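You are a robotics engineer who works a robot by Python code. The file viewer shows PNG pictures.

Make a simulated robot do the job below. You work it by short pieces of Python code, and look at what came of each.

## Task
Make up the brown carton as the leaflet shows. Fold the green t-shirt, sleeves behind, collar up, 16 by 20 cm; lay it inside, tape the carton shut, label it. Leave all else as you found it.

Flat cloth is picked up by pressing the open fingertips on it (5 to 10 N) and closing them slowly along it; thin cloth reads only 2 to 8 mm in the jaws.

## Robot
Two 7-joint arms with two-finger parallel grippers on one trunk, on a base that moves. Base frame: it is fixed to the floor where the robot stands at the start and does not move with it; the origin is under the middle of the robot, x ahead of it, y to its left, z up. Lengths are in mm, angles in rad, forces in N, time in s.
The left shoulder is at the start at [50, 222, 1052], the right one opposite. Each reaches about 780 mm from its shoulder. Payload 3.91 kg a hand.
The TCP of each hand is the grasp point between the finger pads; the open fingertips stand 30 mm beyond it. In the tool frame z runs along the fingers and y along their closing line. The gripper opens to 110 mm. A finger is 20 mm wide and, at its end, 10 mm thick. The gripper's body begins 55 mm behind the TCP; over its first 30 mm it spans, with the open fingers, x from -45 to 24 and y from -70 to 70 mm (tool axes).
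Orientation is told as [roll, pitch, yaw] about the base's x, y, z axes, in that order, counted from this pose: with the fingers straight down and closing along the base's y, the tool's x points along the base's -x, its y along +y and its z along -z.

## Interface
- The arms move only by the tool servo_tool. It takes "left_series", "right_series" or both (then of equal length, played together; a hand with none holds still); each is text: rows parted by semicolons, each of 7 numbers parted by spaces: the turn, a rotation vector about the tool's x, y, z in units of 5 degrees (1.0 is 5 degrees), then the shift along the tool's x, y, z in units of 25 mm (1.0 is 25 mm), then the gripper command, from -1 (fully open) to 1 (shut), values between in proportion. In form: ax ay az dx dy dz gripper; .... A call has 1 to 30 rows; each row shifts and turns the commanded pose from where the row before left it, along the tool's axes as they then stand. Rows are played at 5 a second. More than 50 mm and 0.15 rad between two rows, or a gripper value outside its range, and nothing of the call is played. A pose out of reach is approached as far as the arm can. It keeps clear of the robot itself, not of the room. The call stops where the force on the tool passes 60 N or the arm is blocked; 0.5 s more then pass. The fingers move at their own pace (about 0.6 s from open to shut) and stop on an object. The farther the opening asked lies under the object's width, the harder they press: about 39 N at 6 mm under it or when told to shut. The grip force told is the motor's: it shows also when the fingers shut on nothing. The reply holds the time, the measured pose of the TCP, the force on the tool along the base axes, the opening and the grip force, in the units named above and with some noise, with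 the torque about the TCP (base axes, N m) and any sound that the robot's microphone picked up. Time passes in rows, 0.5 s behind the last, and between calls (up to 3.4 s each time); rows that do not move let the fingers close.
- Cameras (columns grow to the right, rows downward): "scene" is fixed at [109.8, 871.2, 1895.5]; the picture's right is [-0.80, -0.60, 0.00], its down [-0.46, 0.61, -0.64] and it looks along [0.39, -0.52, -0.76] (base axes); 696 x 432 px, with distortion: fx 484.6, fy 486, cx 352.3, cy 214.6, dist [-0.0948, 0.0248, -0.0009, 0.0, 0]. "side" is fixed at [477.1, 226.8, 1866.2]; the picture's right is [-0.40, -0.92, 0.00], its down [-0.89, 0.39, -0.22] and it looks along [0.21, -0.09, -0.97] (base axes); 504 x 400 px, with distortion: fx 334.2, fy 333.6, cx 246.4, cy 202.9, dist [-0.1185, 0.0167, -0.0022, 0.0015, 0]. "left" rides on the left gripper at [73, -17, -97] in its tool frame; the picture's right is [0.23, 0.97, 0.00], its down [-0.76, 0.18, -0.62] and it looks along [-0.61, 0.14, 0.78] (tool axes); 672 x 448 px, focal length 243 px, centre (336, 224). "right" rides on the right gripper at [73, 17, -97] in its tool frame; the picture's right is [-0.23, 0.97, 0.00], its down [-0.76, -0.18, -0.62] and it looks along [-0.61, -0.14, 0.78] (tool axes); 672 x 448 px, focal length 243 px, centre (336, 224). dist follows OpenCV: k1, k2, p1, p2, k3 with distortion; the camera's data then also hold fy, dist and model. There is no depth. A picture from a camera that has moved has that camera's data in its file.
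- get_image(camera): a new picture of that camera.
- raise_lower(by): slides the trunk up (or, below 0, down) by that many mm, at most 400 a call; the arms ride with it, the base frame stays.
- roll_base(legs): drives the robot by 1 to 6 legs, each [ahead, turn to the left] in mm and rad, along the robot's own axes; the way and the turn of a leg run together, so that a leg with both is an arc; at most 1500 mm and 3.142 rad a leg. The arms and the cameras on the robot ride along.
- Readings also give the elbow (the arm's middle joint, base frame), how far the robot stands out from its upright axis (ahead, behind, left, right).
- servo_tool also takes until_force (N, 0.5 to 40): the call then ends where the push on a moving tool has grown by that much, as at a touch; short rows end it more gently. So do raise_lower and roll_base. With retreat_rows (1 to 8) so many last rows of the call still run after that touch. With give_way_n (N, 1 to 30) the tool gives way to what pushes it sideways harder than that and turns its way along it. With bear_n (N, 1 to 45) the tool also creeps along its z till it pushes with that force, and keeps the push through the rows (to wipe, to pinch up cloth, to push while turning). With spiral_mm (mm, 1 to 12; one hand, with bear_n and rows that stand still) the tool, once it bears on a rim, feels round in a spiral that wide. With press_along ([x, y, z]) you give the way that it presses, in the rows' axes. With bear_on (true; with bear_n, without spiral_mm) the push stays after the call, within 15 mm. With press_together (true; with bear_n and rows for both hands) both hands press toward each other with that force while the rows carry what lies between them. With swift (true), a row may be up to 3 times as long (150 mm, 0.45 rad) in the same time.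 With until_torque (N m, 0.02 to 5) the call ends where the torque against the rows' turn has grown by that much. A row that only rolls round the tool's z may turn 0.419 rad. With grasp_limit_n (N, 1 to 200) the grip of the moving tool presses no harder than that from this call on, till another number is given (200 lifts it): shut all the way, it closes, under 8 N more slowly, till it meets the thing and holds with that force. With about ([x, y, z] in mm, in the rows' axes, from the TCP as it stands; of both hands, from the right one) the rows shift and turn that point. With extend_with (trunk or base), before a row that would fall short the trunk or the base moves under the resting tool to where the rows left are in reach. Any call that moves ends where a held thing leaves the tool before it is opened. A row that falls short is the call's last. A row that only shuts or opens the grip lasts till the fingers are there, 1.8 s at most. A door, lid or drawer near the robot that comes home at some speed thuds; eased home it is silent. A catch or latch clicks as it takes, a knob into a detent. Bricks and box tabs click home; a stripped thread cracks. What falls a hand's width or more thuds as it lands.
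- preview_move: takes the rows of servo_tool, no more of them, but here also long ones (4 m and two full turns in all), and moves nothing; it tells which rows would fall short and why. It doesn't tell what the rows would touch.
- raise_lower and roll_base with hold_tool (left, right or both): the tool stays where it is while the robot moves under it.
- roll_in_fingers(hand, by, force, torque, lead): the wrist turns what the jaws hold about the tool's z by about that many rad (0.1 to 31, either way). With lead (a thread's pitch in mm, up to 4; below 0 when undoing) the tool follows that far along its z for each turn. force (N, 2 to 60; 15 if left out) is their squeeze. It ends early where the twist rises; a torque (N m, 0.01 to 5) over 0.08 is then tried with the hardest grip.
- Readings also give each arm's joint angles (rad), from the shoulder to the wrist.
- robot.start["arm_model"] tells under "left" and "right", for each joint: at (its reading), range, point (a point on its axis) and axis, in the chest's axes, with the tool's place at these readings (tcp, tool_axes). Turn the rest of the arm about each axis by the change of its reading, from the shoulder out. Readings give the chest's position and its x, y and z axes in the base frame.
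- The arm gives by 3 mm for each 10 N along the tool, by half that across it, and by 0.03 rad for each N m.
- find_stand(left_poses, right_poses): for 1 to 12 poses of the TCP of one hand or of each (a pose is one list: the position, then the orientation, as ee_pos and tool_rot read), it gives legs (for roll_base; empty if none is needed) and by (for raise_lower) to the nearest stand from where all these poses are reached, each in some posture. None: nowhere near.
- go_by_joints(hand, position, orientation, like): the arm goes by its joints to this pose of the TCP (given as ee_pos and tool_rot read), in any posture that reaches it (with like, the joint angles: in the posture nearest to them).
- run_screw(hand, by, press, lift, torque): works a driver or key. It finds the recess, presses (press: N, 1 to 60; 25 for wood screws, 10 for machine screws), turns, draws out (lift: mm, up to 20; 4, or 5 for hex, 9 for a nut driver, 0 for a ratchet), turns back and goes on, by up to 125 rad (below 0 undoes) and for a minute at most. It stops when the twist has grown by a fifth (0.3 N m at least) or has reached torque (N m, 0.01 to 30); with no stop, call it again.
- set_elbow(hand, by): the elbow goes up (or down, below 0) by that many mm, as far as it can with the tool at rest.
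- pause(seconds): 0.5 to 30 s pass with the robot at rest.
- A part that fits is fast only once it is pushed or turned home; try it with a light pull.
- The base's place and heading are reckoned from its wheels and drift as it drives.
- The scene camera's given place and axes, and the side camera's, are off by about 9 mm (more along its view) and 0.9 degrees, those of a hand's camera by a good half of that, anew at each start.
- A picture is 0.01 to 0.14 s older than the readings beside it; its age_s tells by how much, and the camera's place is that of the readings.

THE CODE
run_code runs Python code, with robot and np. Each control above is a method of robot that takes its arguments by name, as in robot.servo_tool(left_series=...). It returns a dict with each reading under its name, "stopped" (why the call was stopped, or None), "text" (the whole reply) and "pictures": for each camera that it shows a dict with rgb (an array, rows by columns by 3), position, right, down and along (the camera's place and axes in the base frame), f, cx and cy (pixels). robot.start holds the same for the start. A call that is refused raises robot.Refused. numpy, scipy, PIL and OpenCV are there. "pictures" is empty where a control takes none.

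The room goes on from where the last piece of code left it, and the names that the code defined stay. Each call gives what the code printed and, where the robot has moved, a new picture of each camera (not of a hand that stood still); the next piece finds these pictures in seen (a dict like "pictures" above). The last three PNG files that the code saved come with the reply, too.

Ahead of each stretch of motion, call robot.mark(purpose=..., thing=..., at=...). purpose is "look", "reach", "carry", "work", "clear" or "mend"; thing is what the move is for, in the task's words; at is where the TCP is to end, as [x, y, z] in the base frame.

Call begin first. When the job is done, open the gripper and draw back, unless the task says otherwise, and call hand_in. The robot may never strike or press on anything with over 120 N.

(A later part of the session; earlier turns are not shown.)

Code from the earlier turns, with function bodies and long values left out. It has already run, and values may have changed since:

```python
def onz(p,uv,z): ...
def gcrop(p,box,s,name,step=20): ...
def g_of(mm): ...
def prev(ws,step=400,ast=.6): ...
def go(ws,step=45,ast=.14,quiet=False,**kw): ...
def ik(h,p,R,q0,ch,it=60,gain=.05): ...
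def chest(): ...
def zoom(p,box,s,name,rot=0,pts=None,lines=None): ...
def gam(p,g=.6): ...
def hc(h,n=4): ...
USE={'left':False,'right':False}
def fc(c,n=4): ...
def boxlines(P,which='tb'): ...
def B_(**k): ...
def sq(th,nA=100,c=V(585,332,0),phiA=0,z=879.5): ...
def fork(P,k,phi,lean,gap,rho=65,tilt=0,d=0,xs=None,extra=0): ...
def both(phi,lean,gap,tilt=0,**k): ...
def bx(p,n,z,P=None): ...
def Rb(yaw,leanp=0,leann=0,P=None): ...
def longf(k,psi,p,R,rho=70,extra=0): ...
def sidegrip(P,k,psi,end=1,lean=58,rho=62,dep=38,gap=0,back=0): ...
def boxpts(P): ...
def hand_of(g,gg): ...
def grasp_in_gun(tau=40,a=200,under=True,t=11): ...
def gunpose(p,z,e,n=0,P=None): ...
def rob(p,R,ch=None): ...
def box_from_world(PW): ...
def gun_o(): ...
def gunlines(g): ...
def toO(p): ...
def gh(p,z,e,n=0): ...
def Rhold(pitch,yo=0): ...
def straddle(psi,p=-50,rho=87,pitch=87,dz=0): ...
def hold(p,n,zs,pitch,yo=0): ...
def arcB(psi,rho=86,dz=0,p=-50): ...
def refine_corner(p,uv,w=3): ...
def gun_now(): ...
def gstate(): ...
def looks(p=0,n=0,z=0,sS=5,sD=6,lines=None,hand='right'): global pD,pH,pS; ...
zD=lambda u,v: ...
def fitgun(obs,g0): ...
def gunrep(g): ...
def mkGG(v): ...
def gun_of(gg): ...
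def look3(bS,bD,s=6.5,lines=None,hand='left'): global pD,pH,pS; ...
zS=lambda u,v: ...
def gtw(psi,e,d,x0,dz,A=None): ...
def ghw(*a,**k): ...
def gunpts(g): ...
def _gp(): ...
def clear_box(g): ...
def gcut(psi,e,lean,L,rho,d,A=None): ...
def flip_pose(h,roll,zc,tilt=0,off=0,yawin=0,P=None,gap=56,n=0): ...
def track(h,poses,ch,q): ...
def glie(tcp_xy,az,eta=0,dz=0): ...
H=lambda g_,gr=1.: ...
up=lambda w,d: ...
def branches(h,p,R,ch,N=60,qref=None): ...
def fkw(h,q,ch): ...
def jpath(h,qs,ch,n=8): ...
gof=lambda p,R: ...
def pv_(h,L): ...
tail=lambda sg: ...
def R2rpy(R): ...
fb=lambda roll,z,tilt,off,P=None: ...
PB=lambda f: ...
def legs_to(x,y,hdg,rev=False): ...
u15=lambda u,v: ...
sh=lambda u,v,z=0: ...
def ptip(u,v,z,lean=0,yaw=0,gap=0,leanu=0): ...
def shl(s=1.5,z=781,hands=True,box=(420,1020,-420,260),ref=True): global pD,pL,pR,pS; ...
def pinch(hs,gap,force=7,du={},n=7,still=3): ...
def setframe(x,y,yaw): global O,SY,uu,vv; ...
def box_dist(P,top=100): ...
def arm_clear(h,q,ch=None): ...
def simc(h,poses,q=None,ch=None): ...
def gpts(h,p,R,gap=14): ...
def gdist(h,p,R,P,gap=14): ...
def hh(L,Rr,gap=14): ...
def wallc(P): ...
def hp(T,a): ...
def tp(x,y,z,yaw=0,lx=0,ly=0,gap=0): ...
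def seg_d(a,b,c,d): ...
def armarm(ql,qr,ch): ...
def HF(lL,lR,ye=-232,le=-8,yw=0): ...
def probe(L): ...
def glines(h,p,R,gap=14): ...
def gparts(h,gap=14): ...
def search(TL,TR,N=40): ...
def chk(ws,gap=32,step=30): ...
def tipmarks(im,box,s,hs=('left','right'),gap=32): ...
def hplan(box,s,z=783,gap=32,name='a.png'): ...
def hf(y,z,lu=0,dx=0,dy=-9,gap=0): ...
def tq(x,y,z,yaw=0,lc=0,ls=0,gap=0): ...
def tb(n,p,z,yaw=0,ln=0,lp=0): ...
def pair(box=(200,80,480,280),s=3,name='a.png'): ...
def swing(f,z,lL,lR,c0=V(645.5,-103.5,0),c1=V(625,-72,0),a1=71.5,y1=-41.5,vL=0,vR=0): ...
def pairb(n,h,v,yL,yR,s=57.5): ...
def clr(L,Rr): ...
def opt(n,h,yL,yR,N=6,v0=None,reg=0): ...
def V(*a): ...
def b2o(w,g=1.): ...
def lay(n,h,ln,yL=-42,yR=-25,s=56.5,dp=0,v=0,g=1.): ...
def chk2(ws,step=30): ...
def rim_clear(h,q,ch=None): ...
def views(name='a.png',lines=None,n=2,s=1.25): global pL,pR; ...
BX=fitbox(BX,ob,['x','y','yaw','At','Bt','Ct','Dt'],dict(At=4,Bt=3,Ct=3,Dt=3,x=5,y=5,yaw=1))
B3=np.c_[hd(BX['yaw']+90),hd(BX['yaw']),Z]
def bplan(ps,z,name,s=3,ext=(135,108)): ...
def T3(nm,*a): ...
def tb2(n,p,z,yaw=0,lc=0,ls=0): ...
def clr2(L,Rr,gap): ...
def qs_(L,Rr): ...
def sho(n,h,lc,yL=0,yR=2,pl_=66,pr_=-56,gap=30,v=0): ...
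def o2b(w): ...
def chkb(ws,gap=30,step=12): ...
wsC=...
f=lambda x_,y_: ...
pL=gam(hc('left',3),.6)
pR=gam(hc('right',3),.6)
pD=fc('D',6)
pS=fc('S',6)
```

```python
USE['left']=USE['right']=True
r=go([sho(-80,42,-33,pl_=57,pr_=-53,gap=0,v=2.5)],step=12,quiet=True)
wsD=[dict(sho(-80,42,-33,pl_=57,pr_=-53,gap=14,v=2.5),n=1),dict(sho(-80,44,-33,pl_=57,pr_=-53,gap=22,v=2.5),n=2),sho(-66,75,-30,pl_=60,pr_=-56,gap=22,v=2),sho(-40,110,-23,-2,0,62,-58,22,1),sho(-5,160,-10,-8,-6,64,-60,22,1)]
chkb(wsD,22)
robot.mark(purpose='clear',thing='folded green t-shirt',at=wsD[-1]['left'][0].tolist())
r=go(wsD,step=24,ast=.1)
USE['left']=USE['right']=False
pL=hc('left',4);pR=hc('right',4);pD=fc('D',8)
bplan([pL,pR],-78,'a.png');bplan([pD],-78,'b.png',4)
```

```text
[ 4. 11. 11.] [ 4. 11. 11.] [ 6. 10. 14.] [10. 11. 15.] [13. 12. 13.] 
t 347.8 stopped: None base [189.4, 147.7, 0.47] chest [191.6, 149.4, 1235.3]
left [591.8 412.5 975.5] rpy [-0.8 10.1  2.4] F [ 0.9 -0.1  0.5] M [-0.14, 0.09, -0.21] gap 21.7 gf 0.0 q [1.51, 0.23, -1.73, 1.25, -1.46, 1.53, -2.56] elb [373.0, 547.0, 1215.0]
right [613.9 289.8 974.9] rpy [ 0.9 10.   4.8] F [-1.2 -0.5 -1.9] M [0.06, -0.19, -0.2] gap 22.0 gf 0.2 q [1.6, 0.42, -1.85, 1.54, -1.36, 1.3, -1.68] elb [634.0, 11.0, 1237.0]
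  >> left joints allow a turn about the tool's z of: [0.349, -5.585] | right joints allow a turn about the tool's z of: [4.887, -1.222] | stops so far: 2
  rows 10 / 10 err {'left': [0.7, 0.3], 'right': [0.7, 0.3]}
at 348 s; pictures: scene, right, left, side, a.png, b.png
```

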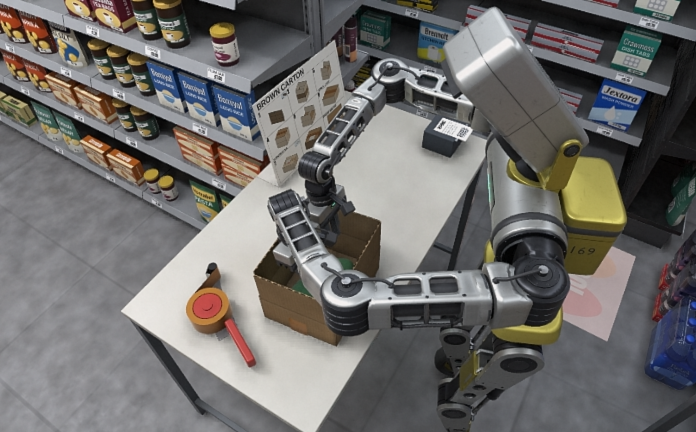

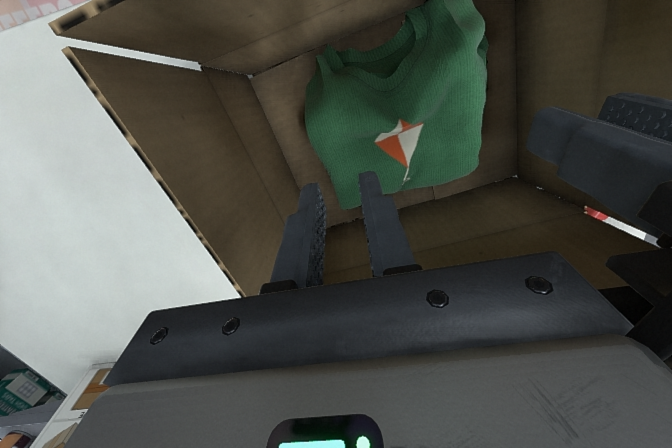

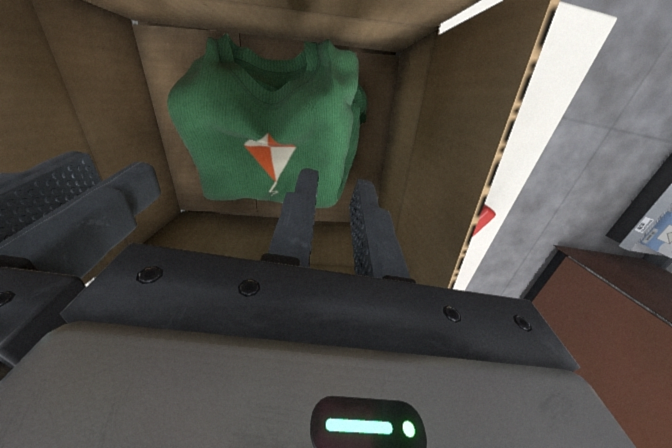

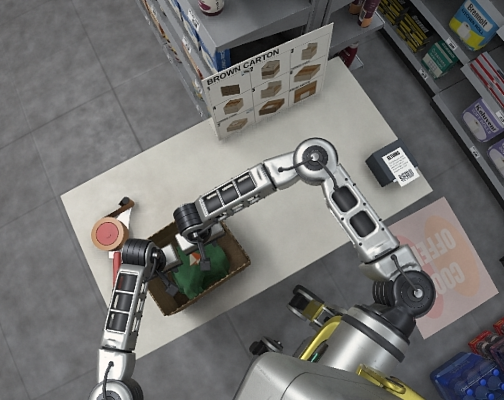

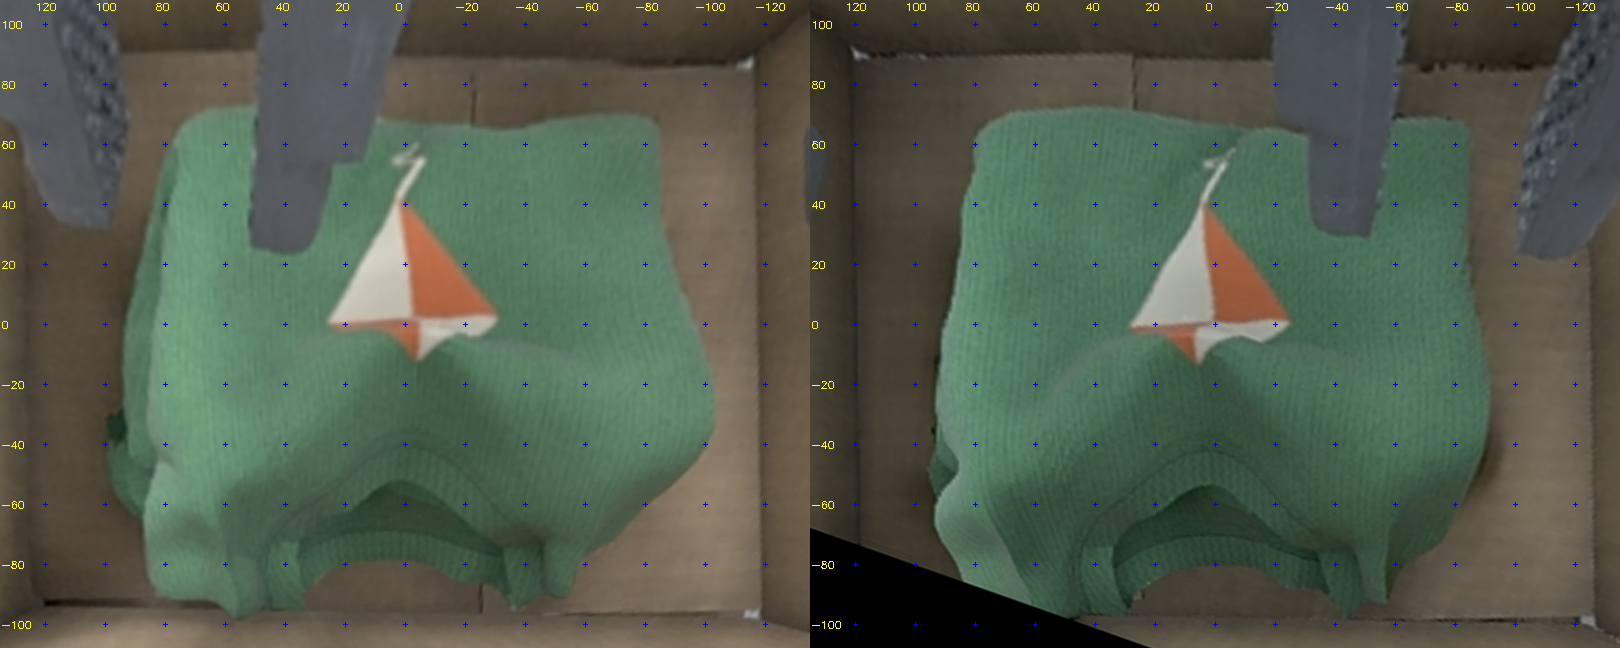

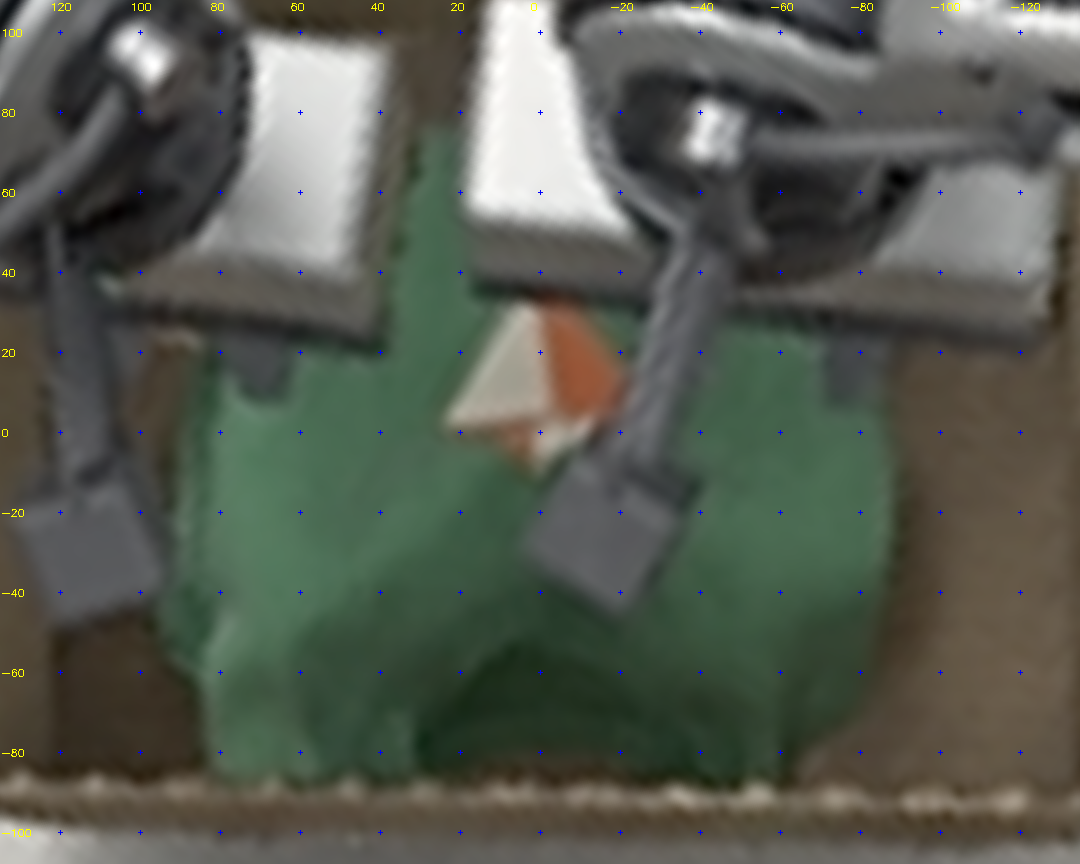

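```python
def rb(n,p,h,yaw,gap,lc=0,ls=0): return b2o(tb2(n,p,h,yaw,lc,ls),g_of(gap))
ws=[dict(left=rb(0,90,225,0,30),right=rb(0,-52,150,-22,34,-4)),dict(left=rb(0,131,240,0,40),right=rb(5,-42,115,-62,50)),dict(left=rb(0,131,240,0,40),right=rb(6,-35,55,-90,58)),dict(left=rb(0,131,240,0,40),right=rb(6,-35,15,-90,58))]
chkb(ws+[dict(right=rb(26,-35,9,-90,74)),dict(right=rb(26,11,9,-90,74))],58);chk2(ws)
prev(ws)
```

```text
[19.  9. 22.] [30. 26. 29.] [29. 40. 36.] [58. 40. 40.] [85. 40. 19.] [45. 40. 15.] 
err 0.0 arms (148, 41) box 199 123 [ 1.6  0.4 -1.7  1.5 -1.5  1.5 -2.3] [ 1.6  0.4 -1.9  1.6 -1.5  1.2 -1.3]
err 0.0 arms (177, 53) box 214 89 [ 1.7  0.5 -1.7  1.5 -1.5  1.5 -2.4] [ 1.6  0.3 -2.   1.5 -1.5  1.2 -0.6]
err 0.0 arms (191, 65) box 214 29 [ 1.7  0.5 -1.7  1.5 -1.5  1.5 -2.4] [ 1.5  0.2 -2.   1.4 -1.6  1.1 -0.1]
err 0.0 arms (214, 95) box 214 -11 [ 1.7  0.5 -1.7  1.5 -1.5  1.5 -2.4] [ 1.4  0.2 -2.   1.3 -1.6  1.  -0.1]
5 rows: every row is in reach
at 348 s; pictures: scene, side
```

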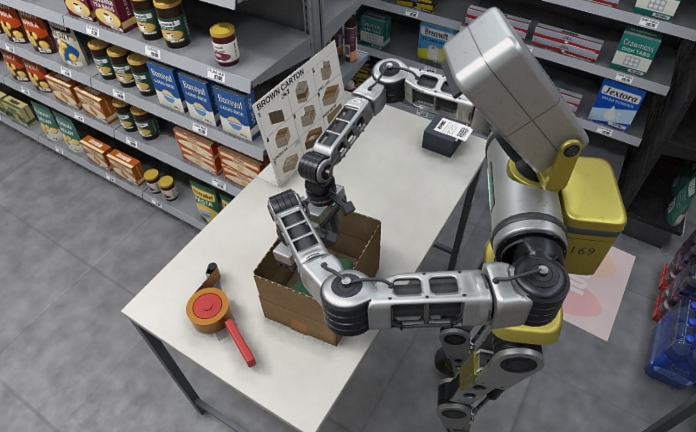

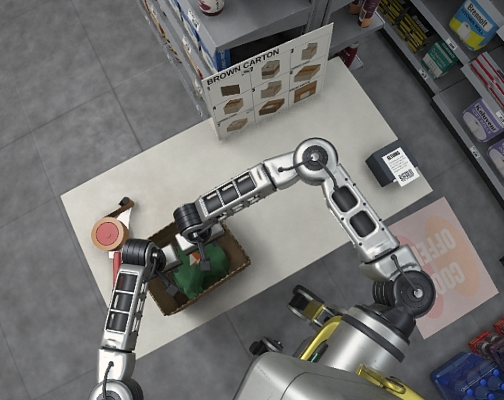

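```python
robot.mark(purpose='reach',thing='folded green t-shirt: slide it out flat',at=ws[-1]['right'][0].tolist())
r=go(ws[:3]+[dict(right=rb(6,-35,11,-90,58),step=20)],step=40,ast=.2)
pL=hc('left',3);pR=hc('right',3)
bplan([pL,pR],-82,'a.png')
```

```text
Traceback (most recent call last):
  File "code205", line 3, in <module>
    r=go(ws[:3]+[dict(right=rb(6,-35,11,-90,58),step=20)],step=40,ast=.2)
  File "code7", line 67, in go
    r=upd(robot.servo_tool(**a,**kw))
          ~~~~~~~~~~~~~~~~^^^^^^^^^^
Refused: row 1 steps farther than a row can; nothing moved
at 348 s; pictures: scene, side
```

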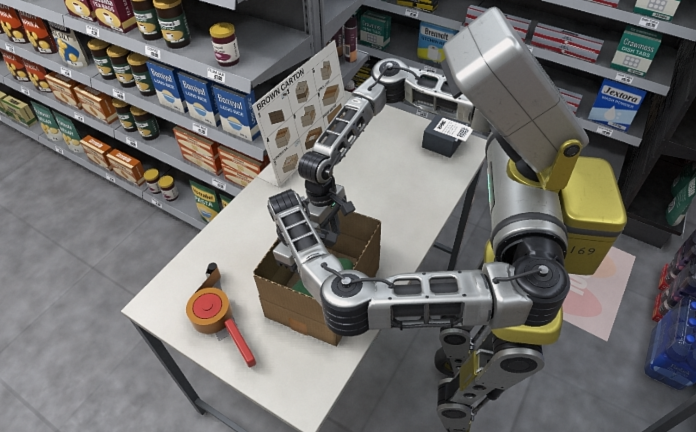

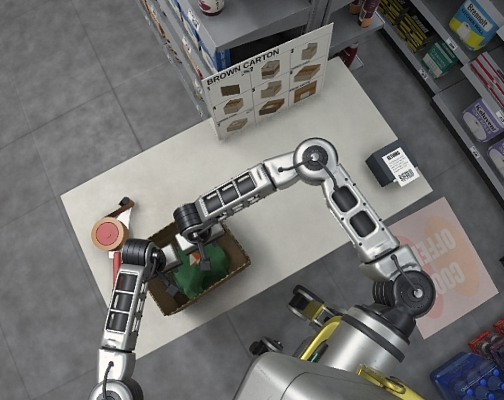

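```python
r=go(ws[:3]+[dict(right=rb(6,-35,11,-90,58),step=20)],step=40,ast=.145)
pL=hc('left',3);pR=hc('right',3)
bplan([pL,pR],-82,'a.png')
```

```text
t 351.3 stopped: None base [189.4, 147.7, 0.47] chest [191.0, 149.0, 1235.4]
left [ 579.   478.  1055.1] rpy [-0.3  0.2 10.3] F [0.8 1.1 1.7] M [-0.16, 0.08, -0.09] gap 40.7 gf 0.1 q [1.67, 0.49, -1.68, 1.48, -1.47, 1.51, -2.45] elb [319.0, 602.0, 1260.0]
right [615.6 316.1 831.2] rpy [ -0.1  -0.1 -79.8] F [ 1.6  0.3 11.5] M [-0.21, 0.28, -0.29] gap 58.1 gf 0.0 q [1.39, 0.19, -2.06, 1.3, -1.61, 1.02, -0.11] elb [613.0, 71.0, 1173.0]
  >> left joints allow a turn about the tool's z of: [0.524, -5.76] | right joints allow a turn about the tool's z of: [3.142, -2.793] | stops so far: 2
  rows 15 / 15 err {'left': [0.5, 0.4], 'right': [4.7, 0.3]}
at 352 s; pictures: scene, right, left, side, a.png
```

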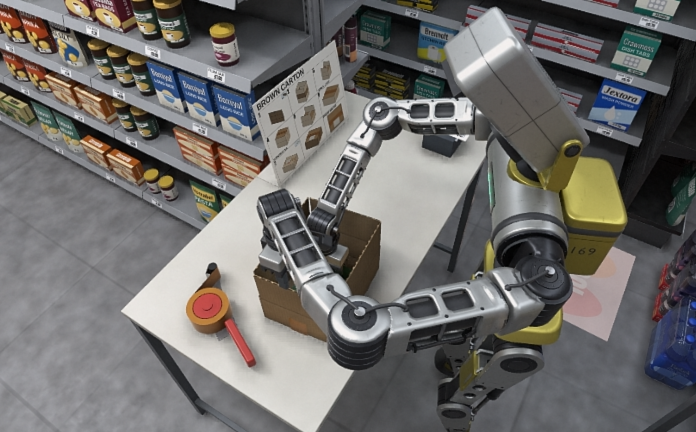

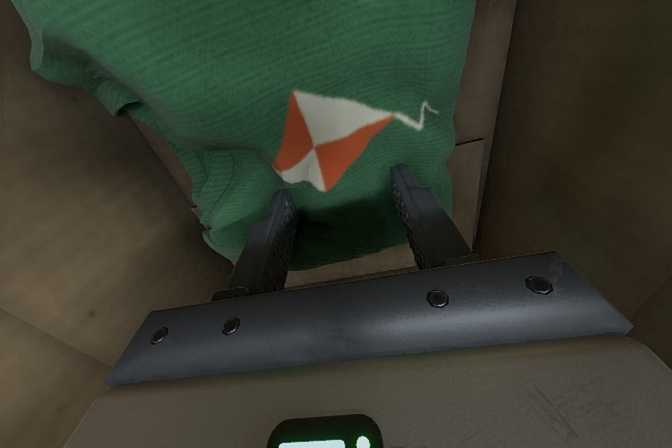

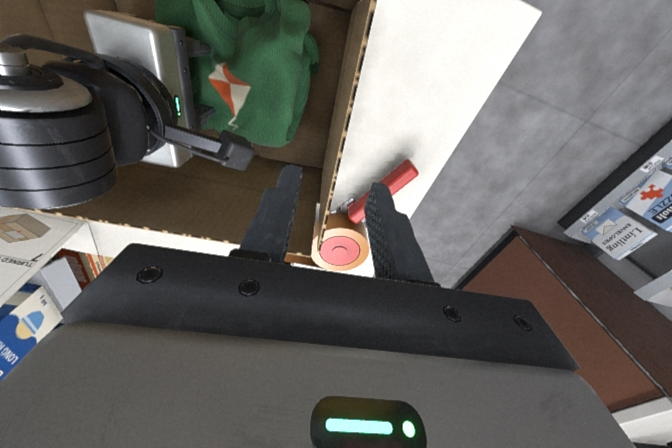

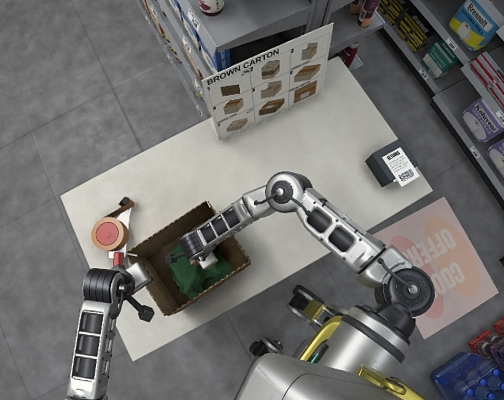

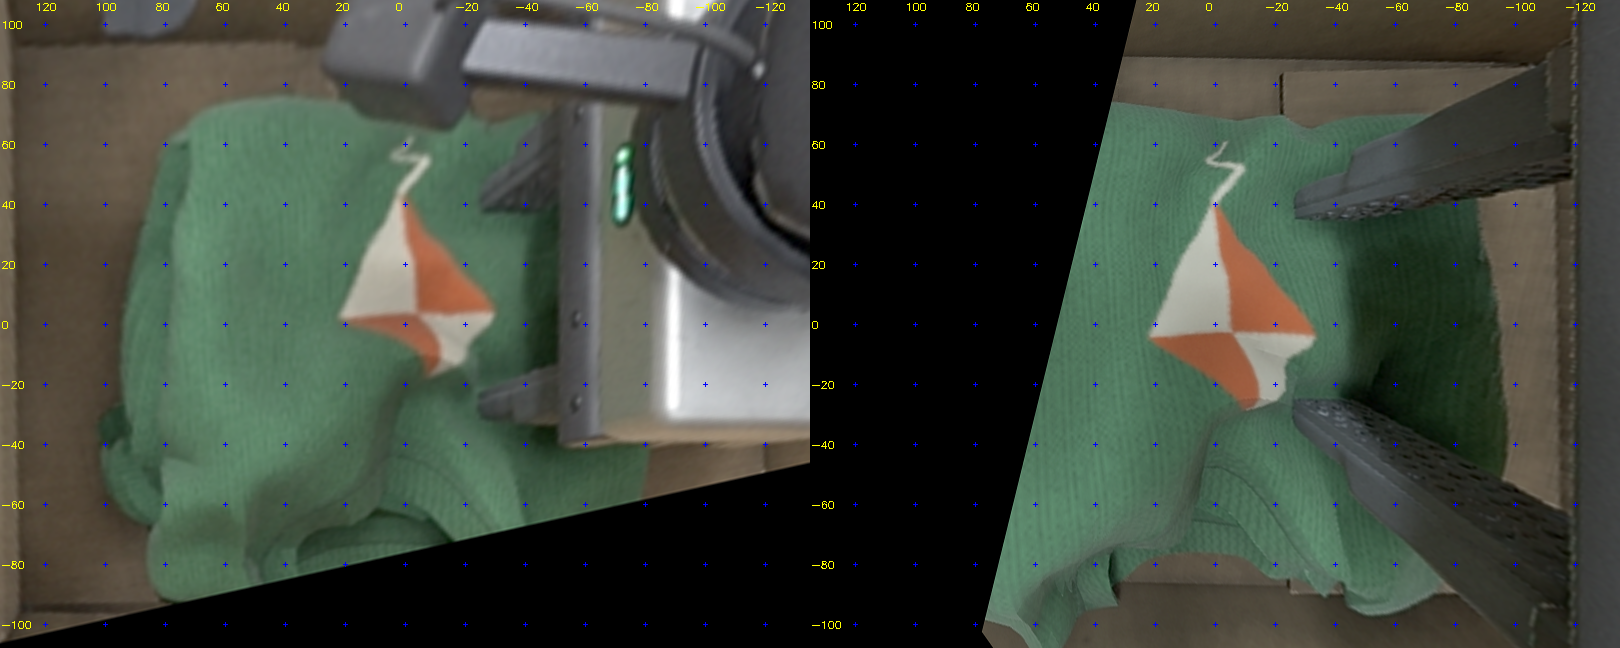

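```python
robot.mark(purpose='work',thing='folded green t-shirt: slide it out flat',at=rb(28,9,12,-90,64)[0].tolist())
USE['right']=True
r=go([dict(right=rb(6,-35,12.5,-90,58,0,4.5),n=2),dict(right=rb(28,-33,12.5,-90,66,0,4.2),step=8),dict(right=rb(28,8,12.5,-90,66,0,4.2),step=9)])
pL=hc('left',3);pR=hc('right',3);pD=fc('D',6)
bplan([pL,pR],-82,'a.png');zoom(gam(pD,.7),(110,180,290,340),5,'b.png',lines=boxlines(BX,'t'))
```

```text
t 354.1 stopped: None base [189.4, 147.7, 0.47] chest [191.6, 149.3, 1235.1]
right [631.  362.  827.4] rpy [ -4.3  -0.1 -79.5] F [ 1.4 -0.8 -1.3] M [0.13, 0.09, -0.23] gap 66.1 gf 0.1 q [1.31, 0.02, -1.97, 0.92, -1.46, 1.12, -0.37] elb [586.0, 116.0, 1150.0]
  >> right joints allow a turn about the tool's z of: [3.316, -2.618] | stops so far: 2
  rows 10 / 10 err {'right': [0.8, 0.2]}
at 355 s; pictures: scene, right, side, a.png, b.png
```

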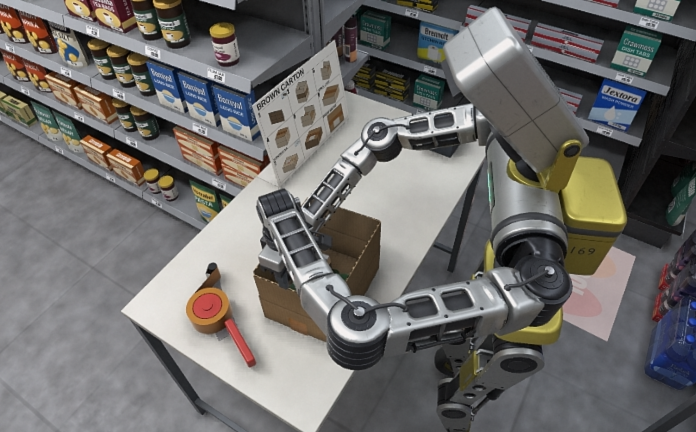

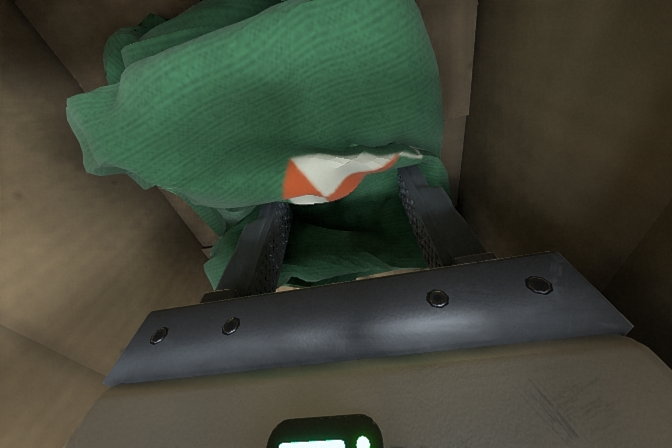

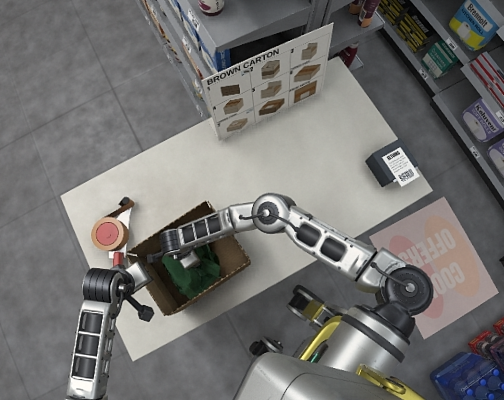

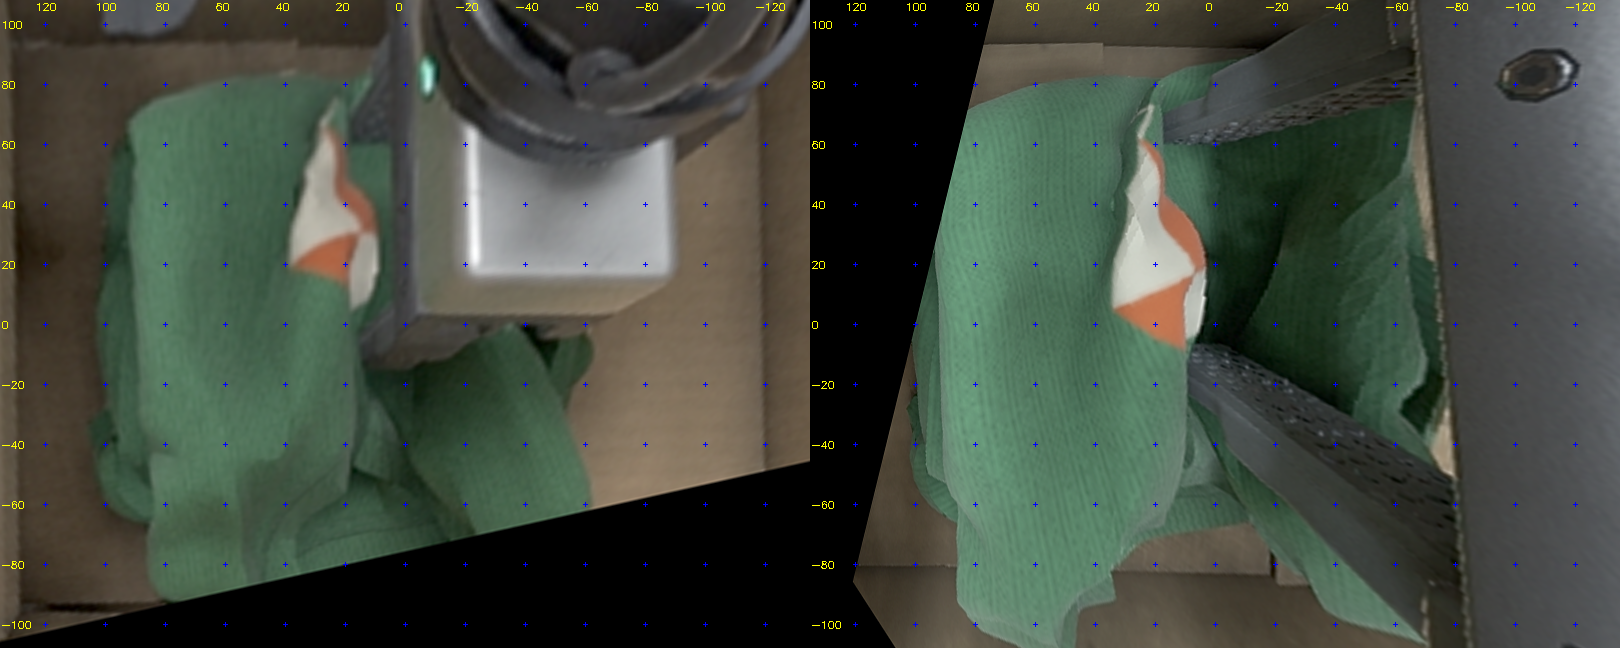

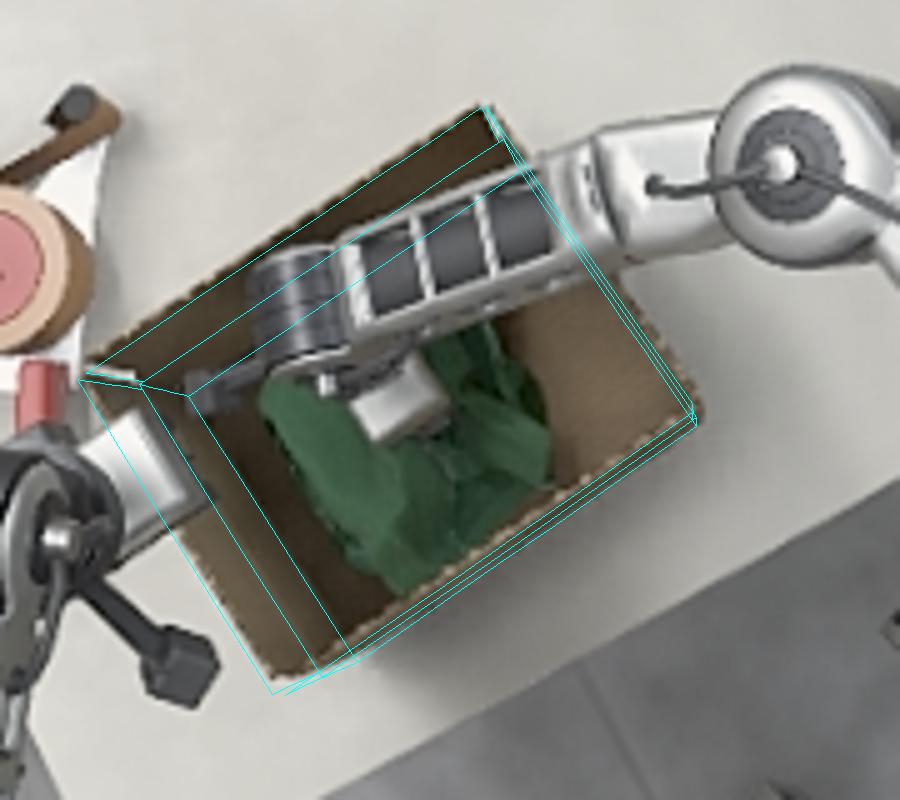

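```python
r=go([dict(right=rb(28,-8,12.5,-90,66,0,4.2),step=8),dict(right=rb(24,-20,60,-90,66,0,2),step=25),dict(right=rb(12,-45,135,-85,60,0,0),step=40)])
USE['right']=False
pL=hc('left',3);pR=hc('right',3);pD=fc('D',6)
bplan([pL,pR],-78,'a.png');bplan([pD],-78,'b.png',4)
```

```text
t 356.9 stopped: None base [189.4, 147.7, 0.47] chest [191.6, 149.4, 1235.5]
right [622.9 306.8 950.5] rpy [  0.    0.  -74.6] F [-0.9 -0.4 -1.9] M [0.09, -0.23, -0.13] gap 59.3 gf 0.1 q [1.63, 0.32, -1.97, 1.54, -1.5, 1.19, -0.17] elb [629.0, 38.0, 1246.0]
  >> right joints allow a turn about the tool's z of: [3.142, -2.793] | stops so far: 2
  rows 7 / 7 err {'right': [0.3, 0.0]}
at 357 s; pictures: scene, right, side, a.png, b.png
```

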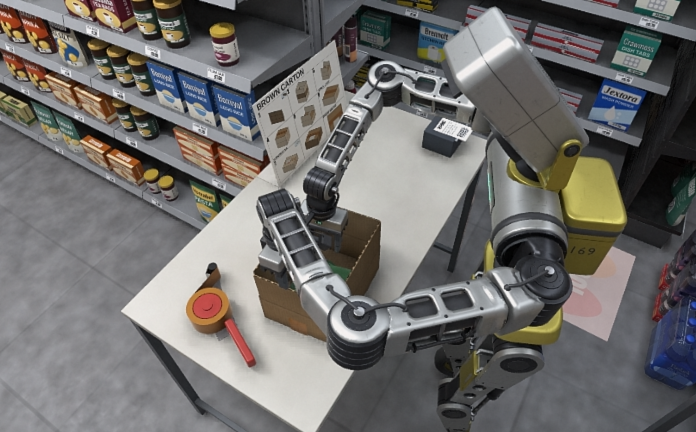

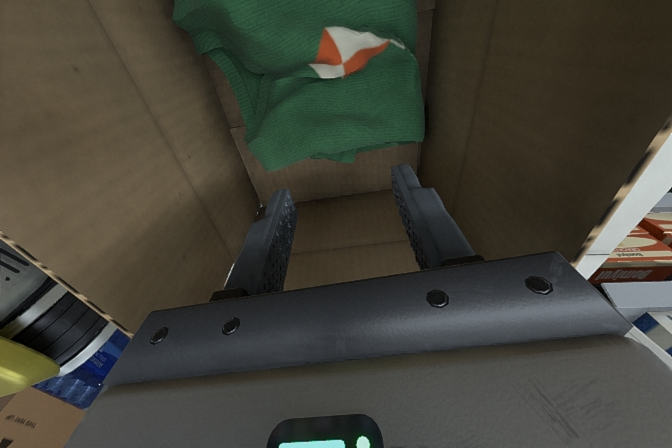

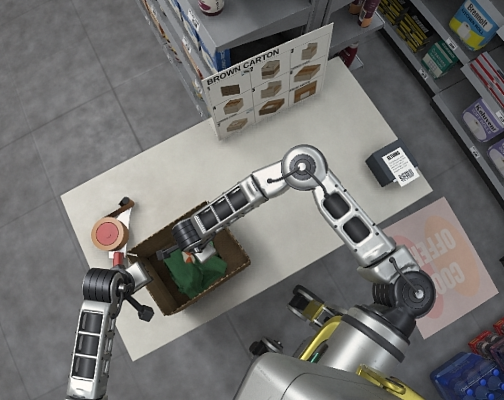

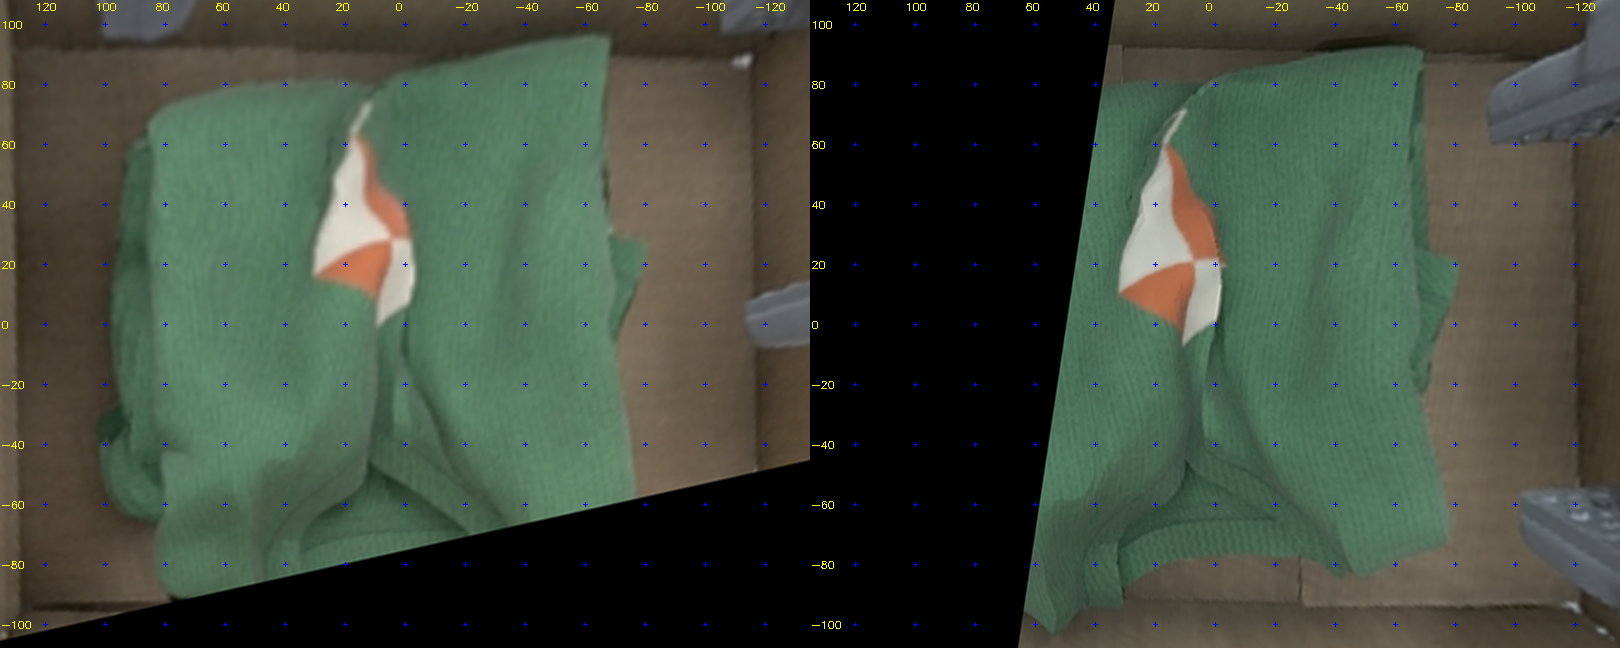

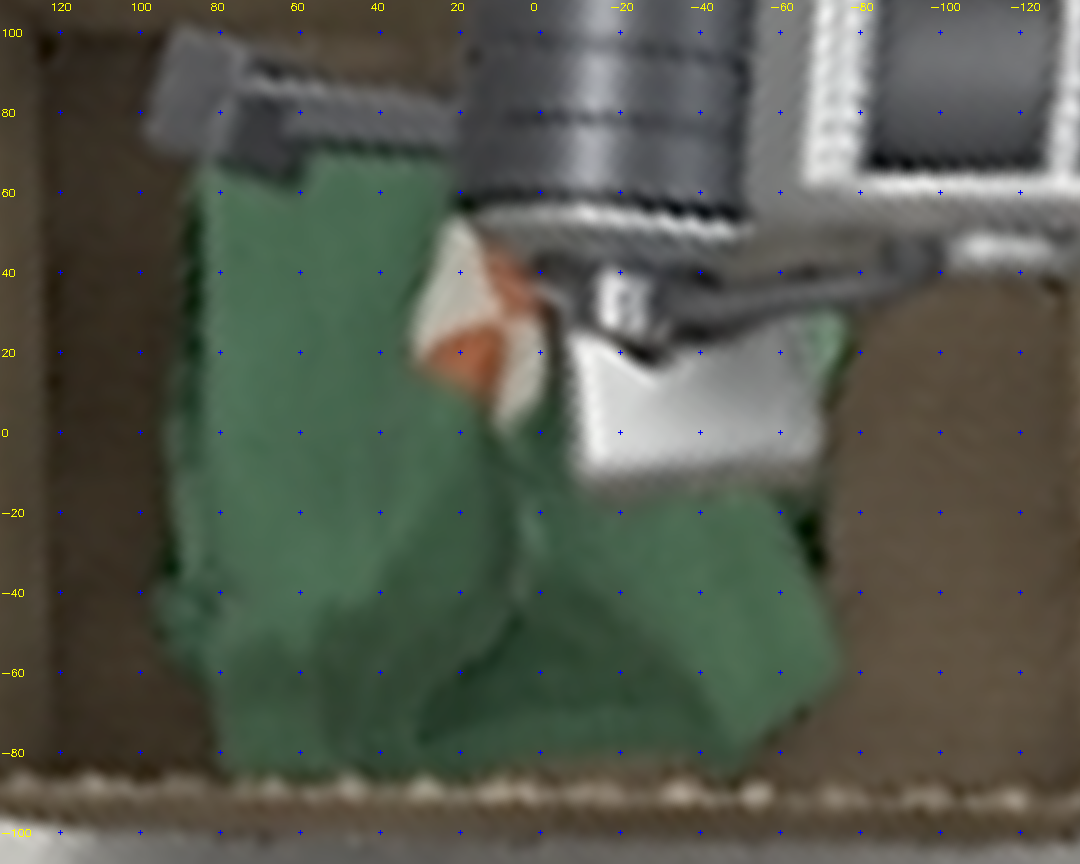

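```python
pL=hc('left',6);pR=hc('right',6)
gcrop(gam(pL,.6),(130,0,340,170),6,'a.png',20);gcrop(gam(pR,.6),(160,0,450,190),4.4,'b.png',20)
```

```text
at 357 s; pictures: a.png, b.png
```

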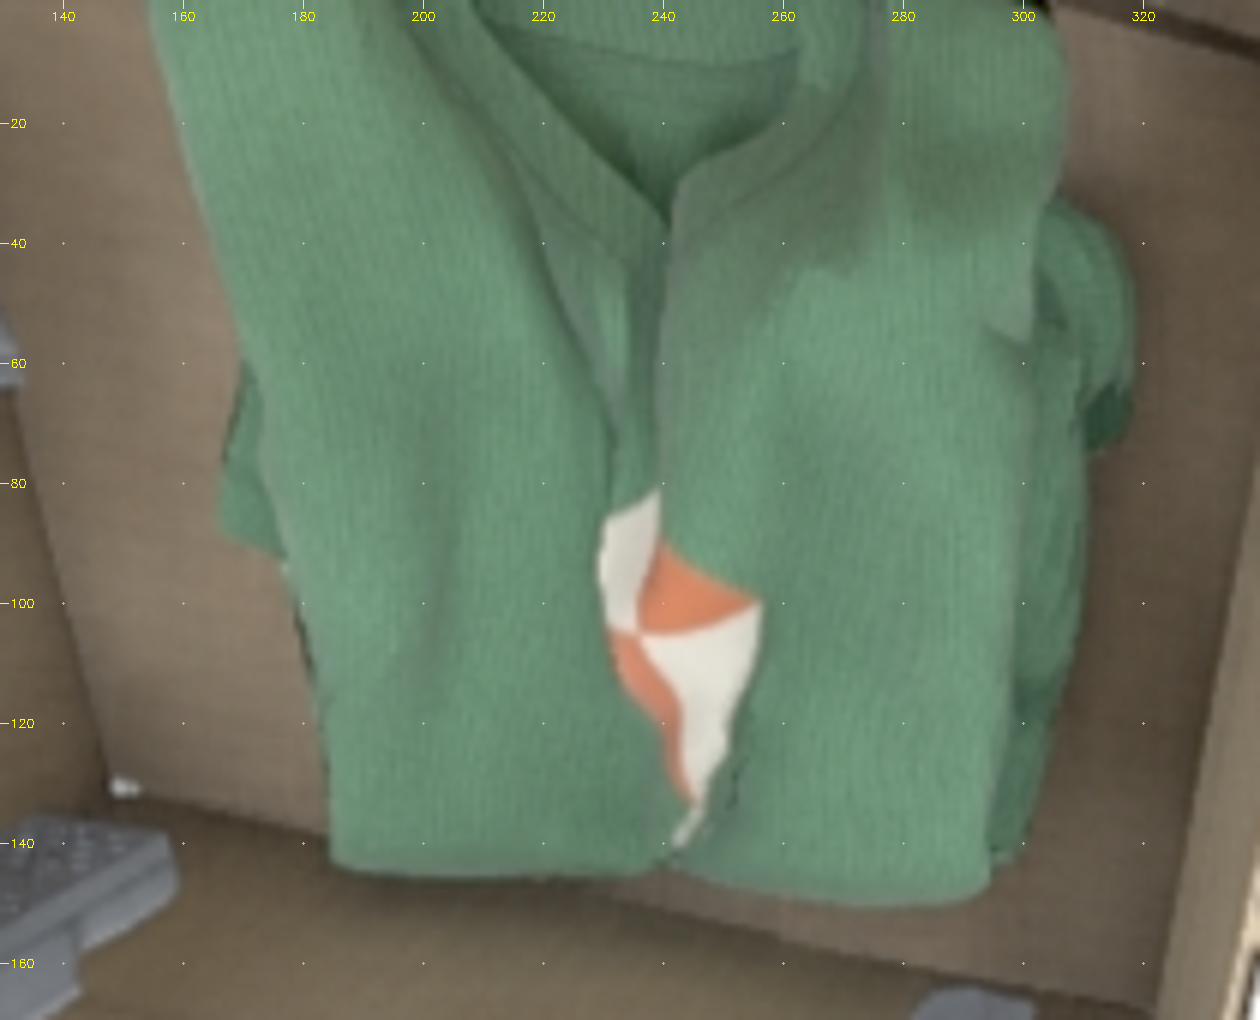

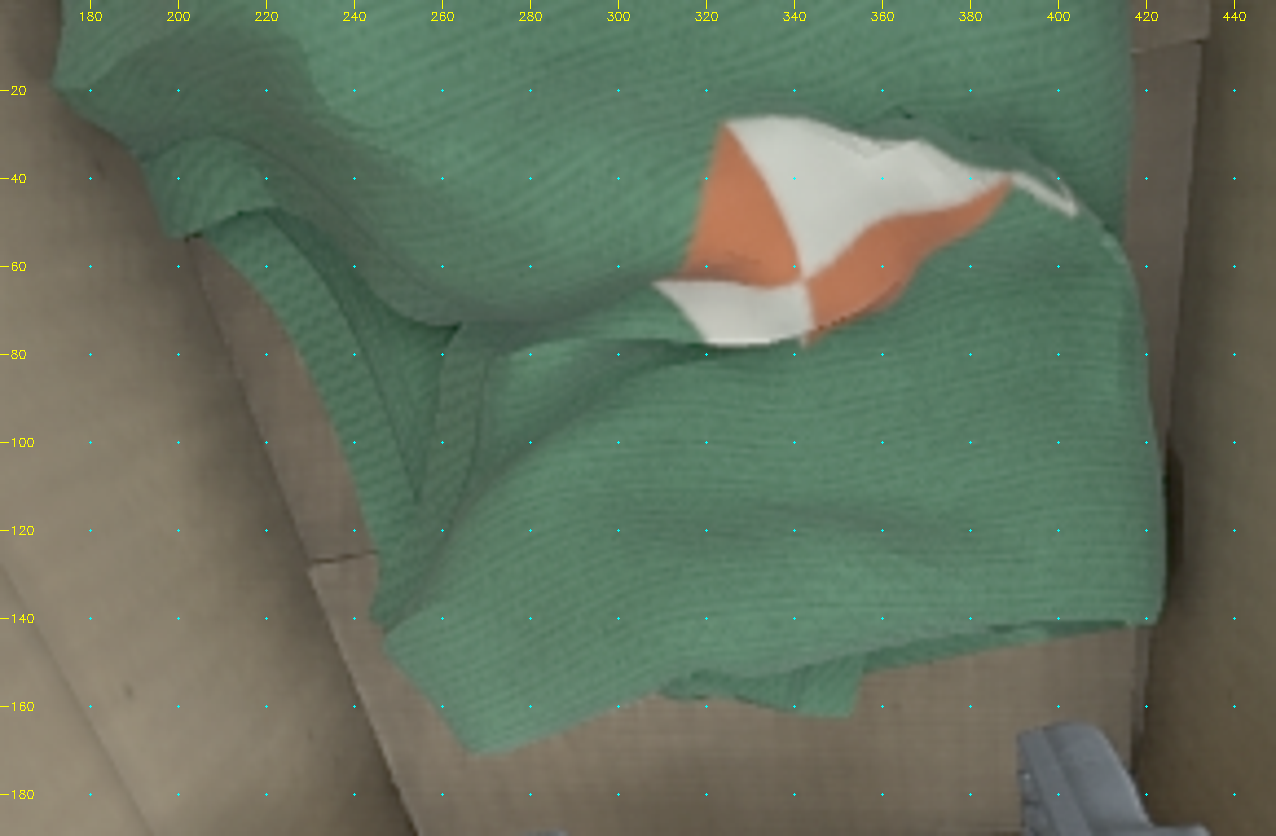

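```python
T3('kite top',(pL,(239,81)),(pR,(308,64)));T3('kite c',(pL,(236,105)),(pR,(342,63)));T3('kite L',(pL,(256.5,99.5)),(pR,(324,27)));T3('kite tip',(pL,(245,133)),(pR,(389,39.5)))
T3('neck',(pL,(241,37)),(pR,(264,73)));T3('cuff',(pL,(166,87)),(pR,(353,162)));T3('fold R',(pL,(185,143.5)),(pR,(422,141.5)));T3('collar L',(pR,(198,53)),(pD,(200,291)))
T3('ridge',(pL,(230,92)),(pR,(326,77.5)))
```

```text
kite top [13. -5. 36.] [1.3, 1.3]
kite c [10. 22. 40.] [1.4, 1.4]
kite L [33. 12. 33.] [1.3, 1.3]
kite tip [18. 59. 28.] [0.6, 0.6]
neck [ 10. -46.  16.] [0.8, 0.8]
cuff [-72.  21.  36.] [1.1, 1.1]
fold R [-61.  87.  37.] [2.0, 2.0]
collar L [ 35. -84.  44.] [3.6, 3.6]
ridge [ 3.  8. 40.] [1.9, 1.9]
at 357 s; pictures: none, as the robot has not moved
```

```python
ws=[dict(left=rb(-5,118,225,30,44,6),right=rb(8,-75,190,-60,52)),dict(left=rb(-12,108,170,65,50,12),right=rb(3,-120,236,-25,44)),dict(left=rb(-15,112,95,90,50,22),right=rb(0,-131,240,0,40)),dict(left=rb(-15,115,40,90,50,23),right=rb(0,-131,240,0,40)),dict(left=rb(-15,115,6,90,50,23),right=rb(0,-131,240,0,40))]
w2=[dict(left=rb(-8,94,5,90,50,13),right=rb(0,-131,240,0,40)),dict(left=rb(-8,103,50,90,50,17),right=rb(0,-131,240,0,40))]
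chkb(ws+w2,50);chk2(ws+w2);prev(ws+w2)
print([rim_clear('left',ik('left',*w['left'][:2],V(1.3,.1,-1.9,1.2,-1.6,1.2,-1),chest(),60,0.)[0]) for w in ws[2:]+w2])
```

```text
[25. 24. 28.] [ 25. -14.   9.] [61. -2. 36.] [66.  5. 40.] [80.  5. 40.] [87.  8. 40.] [84.  9. 40.] 
err 0.0 arms (186, 26) box 198 164 [ 1.7  0.5 -1.7  1.6 -1.6  1.4 -1.8] [ 1.7  0.4 -1.9  1.7 -1.4  1.3 -0.6]
err 0.0 arms (190, 65) box 139 210 [ 1.6  0.4 -1.8  1.6 -1.7  1.4 -1. ] [ 1.8  0.6 -1.9  1.8 -1.4  1.4 -1.2]
err 0.0 arms (176, 63) box 53 214 [ 1.5  0.2 -1.9  1.4 -1.8  1.5 -0.6] [ 1.8  0.7 -1.9  1.9 -1.4  1.4 -1.7]
err 0.0 arms (205, 92) box -4 214 [ 1.4  0.2 -2.   1.3 -1.9  1.4 -0.6] [ 1.8  0.7 -1.9  1.9 -1.4  1.4 -1.7]
err 0.0 arms (228, 100) box -38 214 [ 1.3  0.1 -2.   1.2 -1.9  1.4 -0.6] [ 1.8  0.7 -1.9  1.9 -1.4  1.4 -1.7]
err 0.0 arms (231, 116) box -27 214 [ 1.3  0.2 -1.9  1.2 -1.9  1.3 -0.7] [ 1.8  0.7 -1.9  1.9 -1.4  1.4 -1.7]
err 0.0 arms (202, 86) box 14 214 [ 1.4  0.2 -1.9  1.3 -1.9  1.4 -0.6] [ 1.8  0.7 -1.9  1.9 -1.4  1.4 -1.7]
8 rows: every row is in reach
[87, 45, 23, 31, 61]
at 357 s; pictures: scene, side
```

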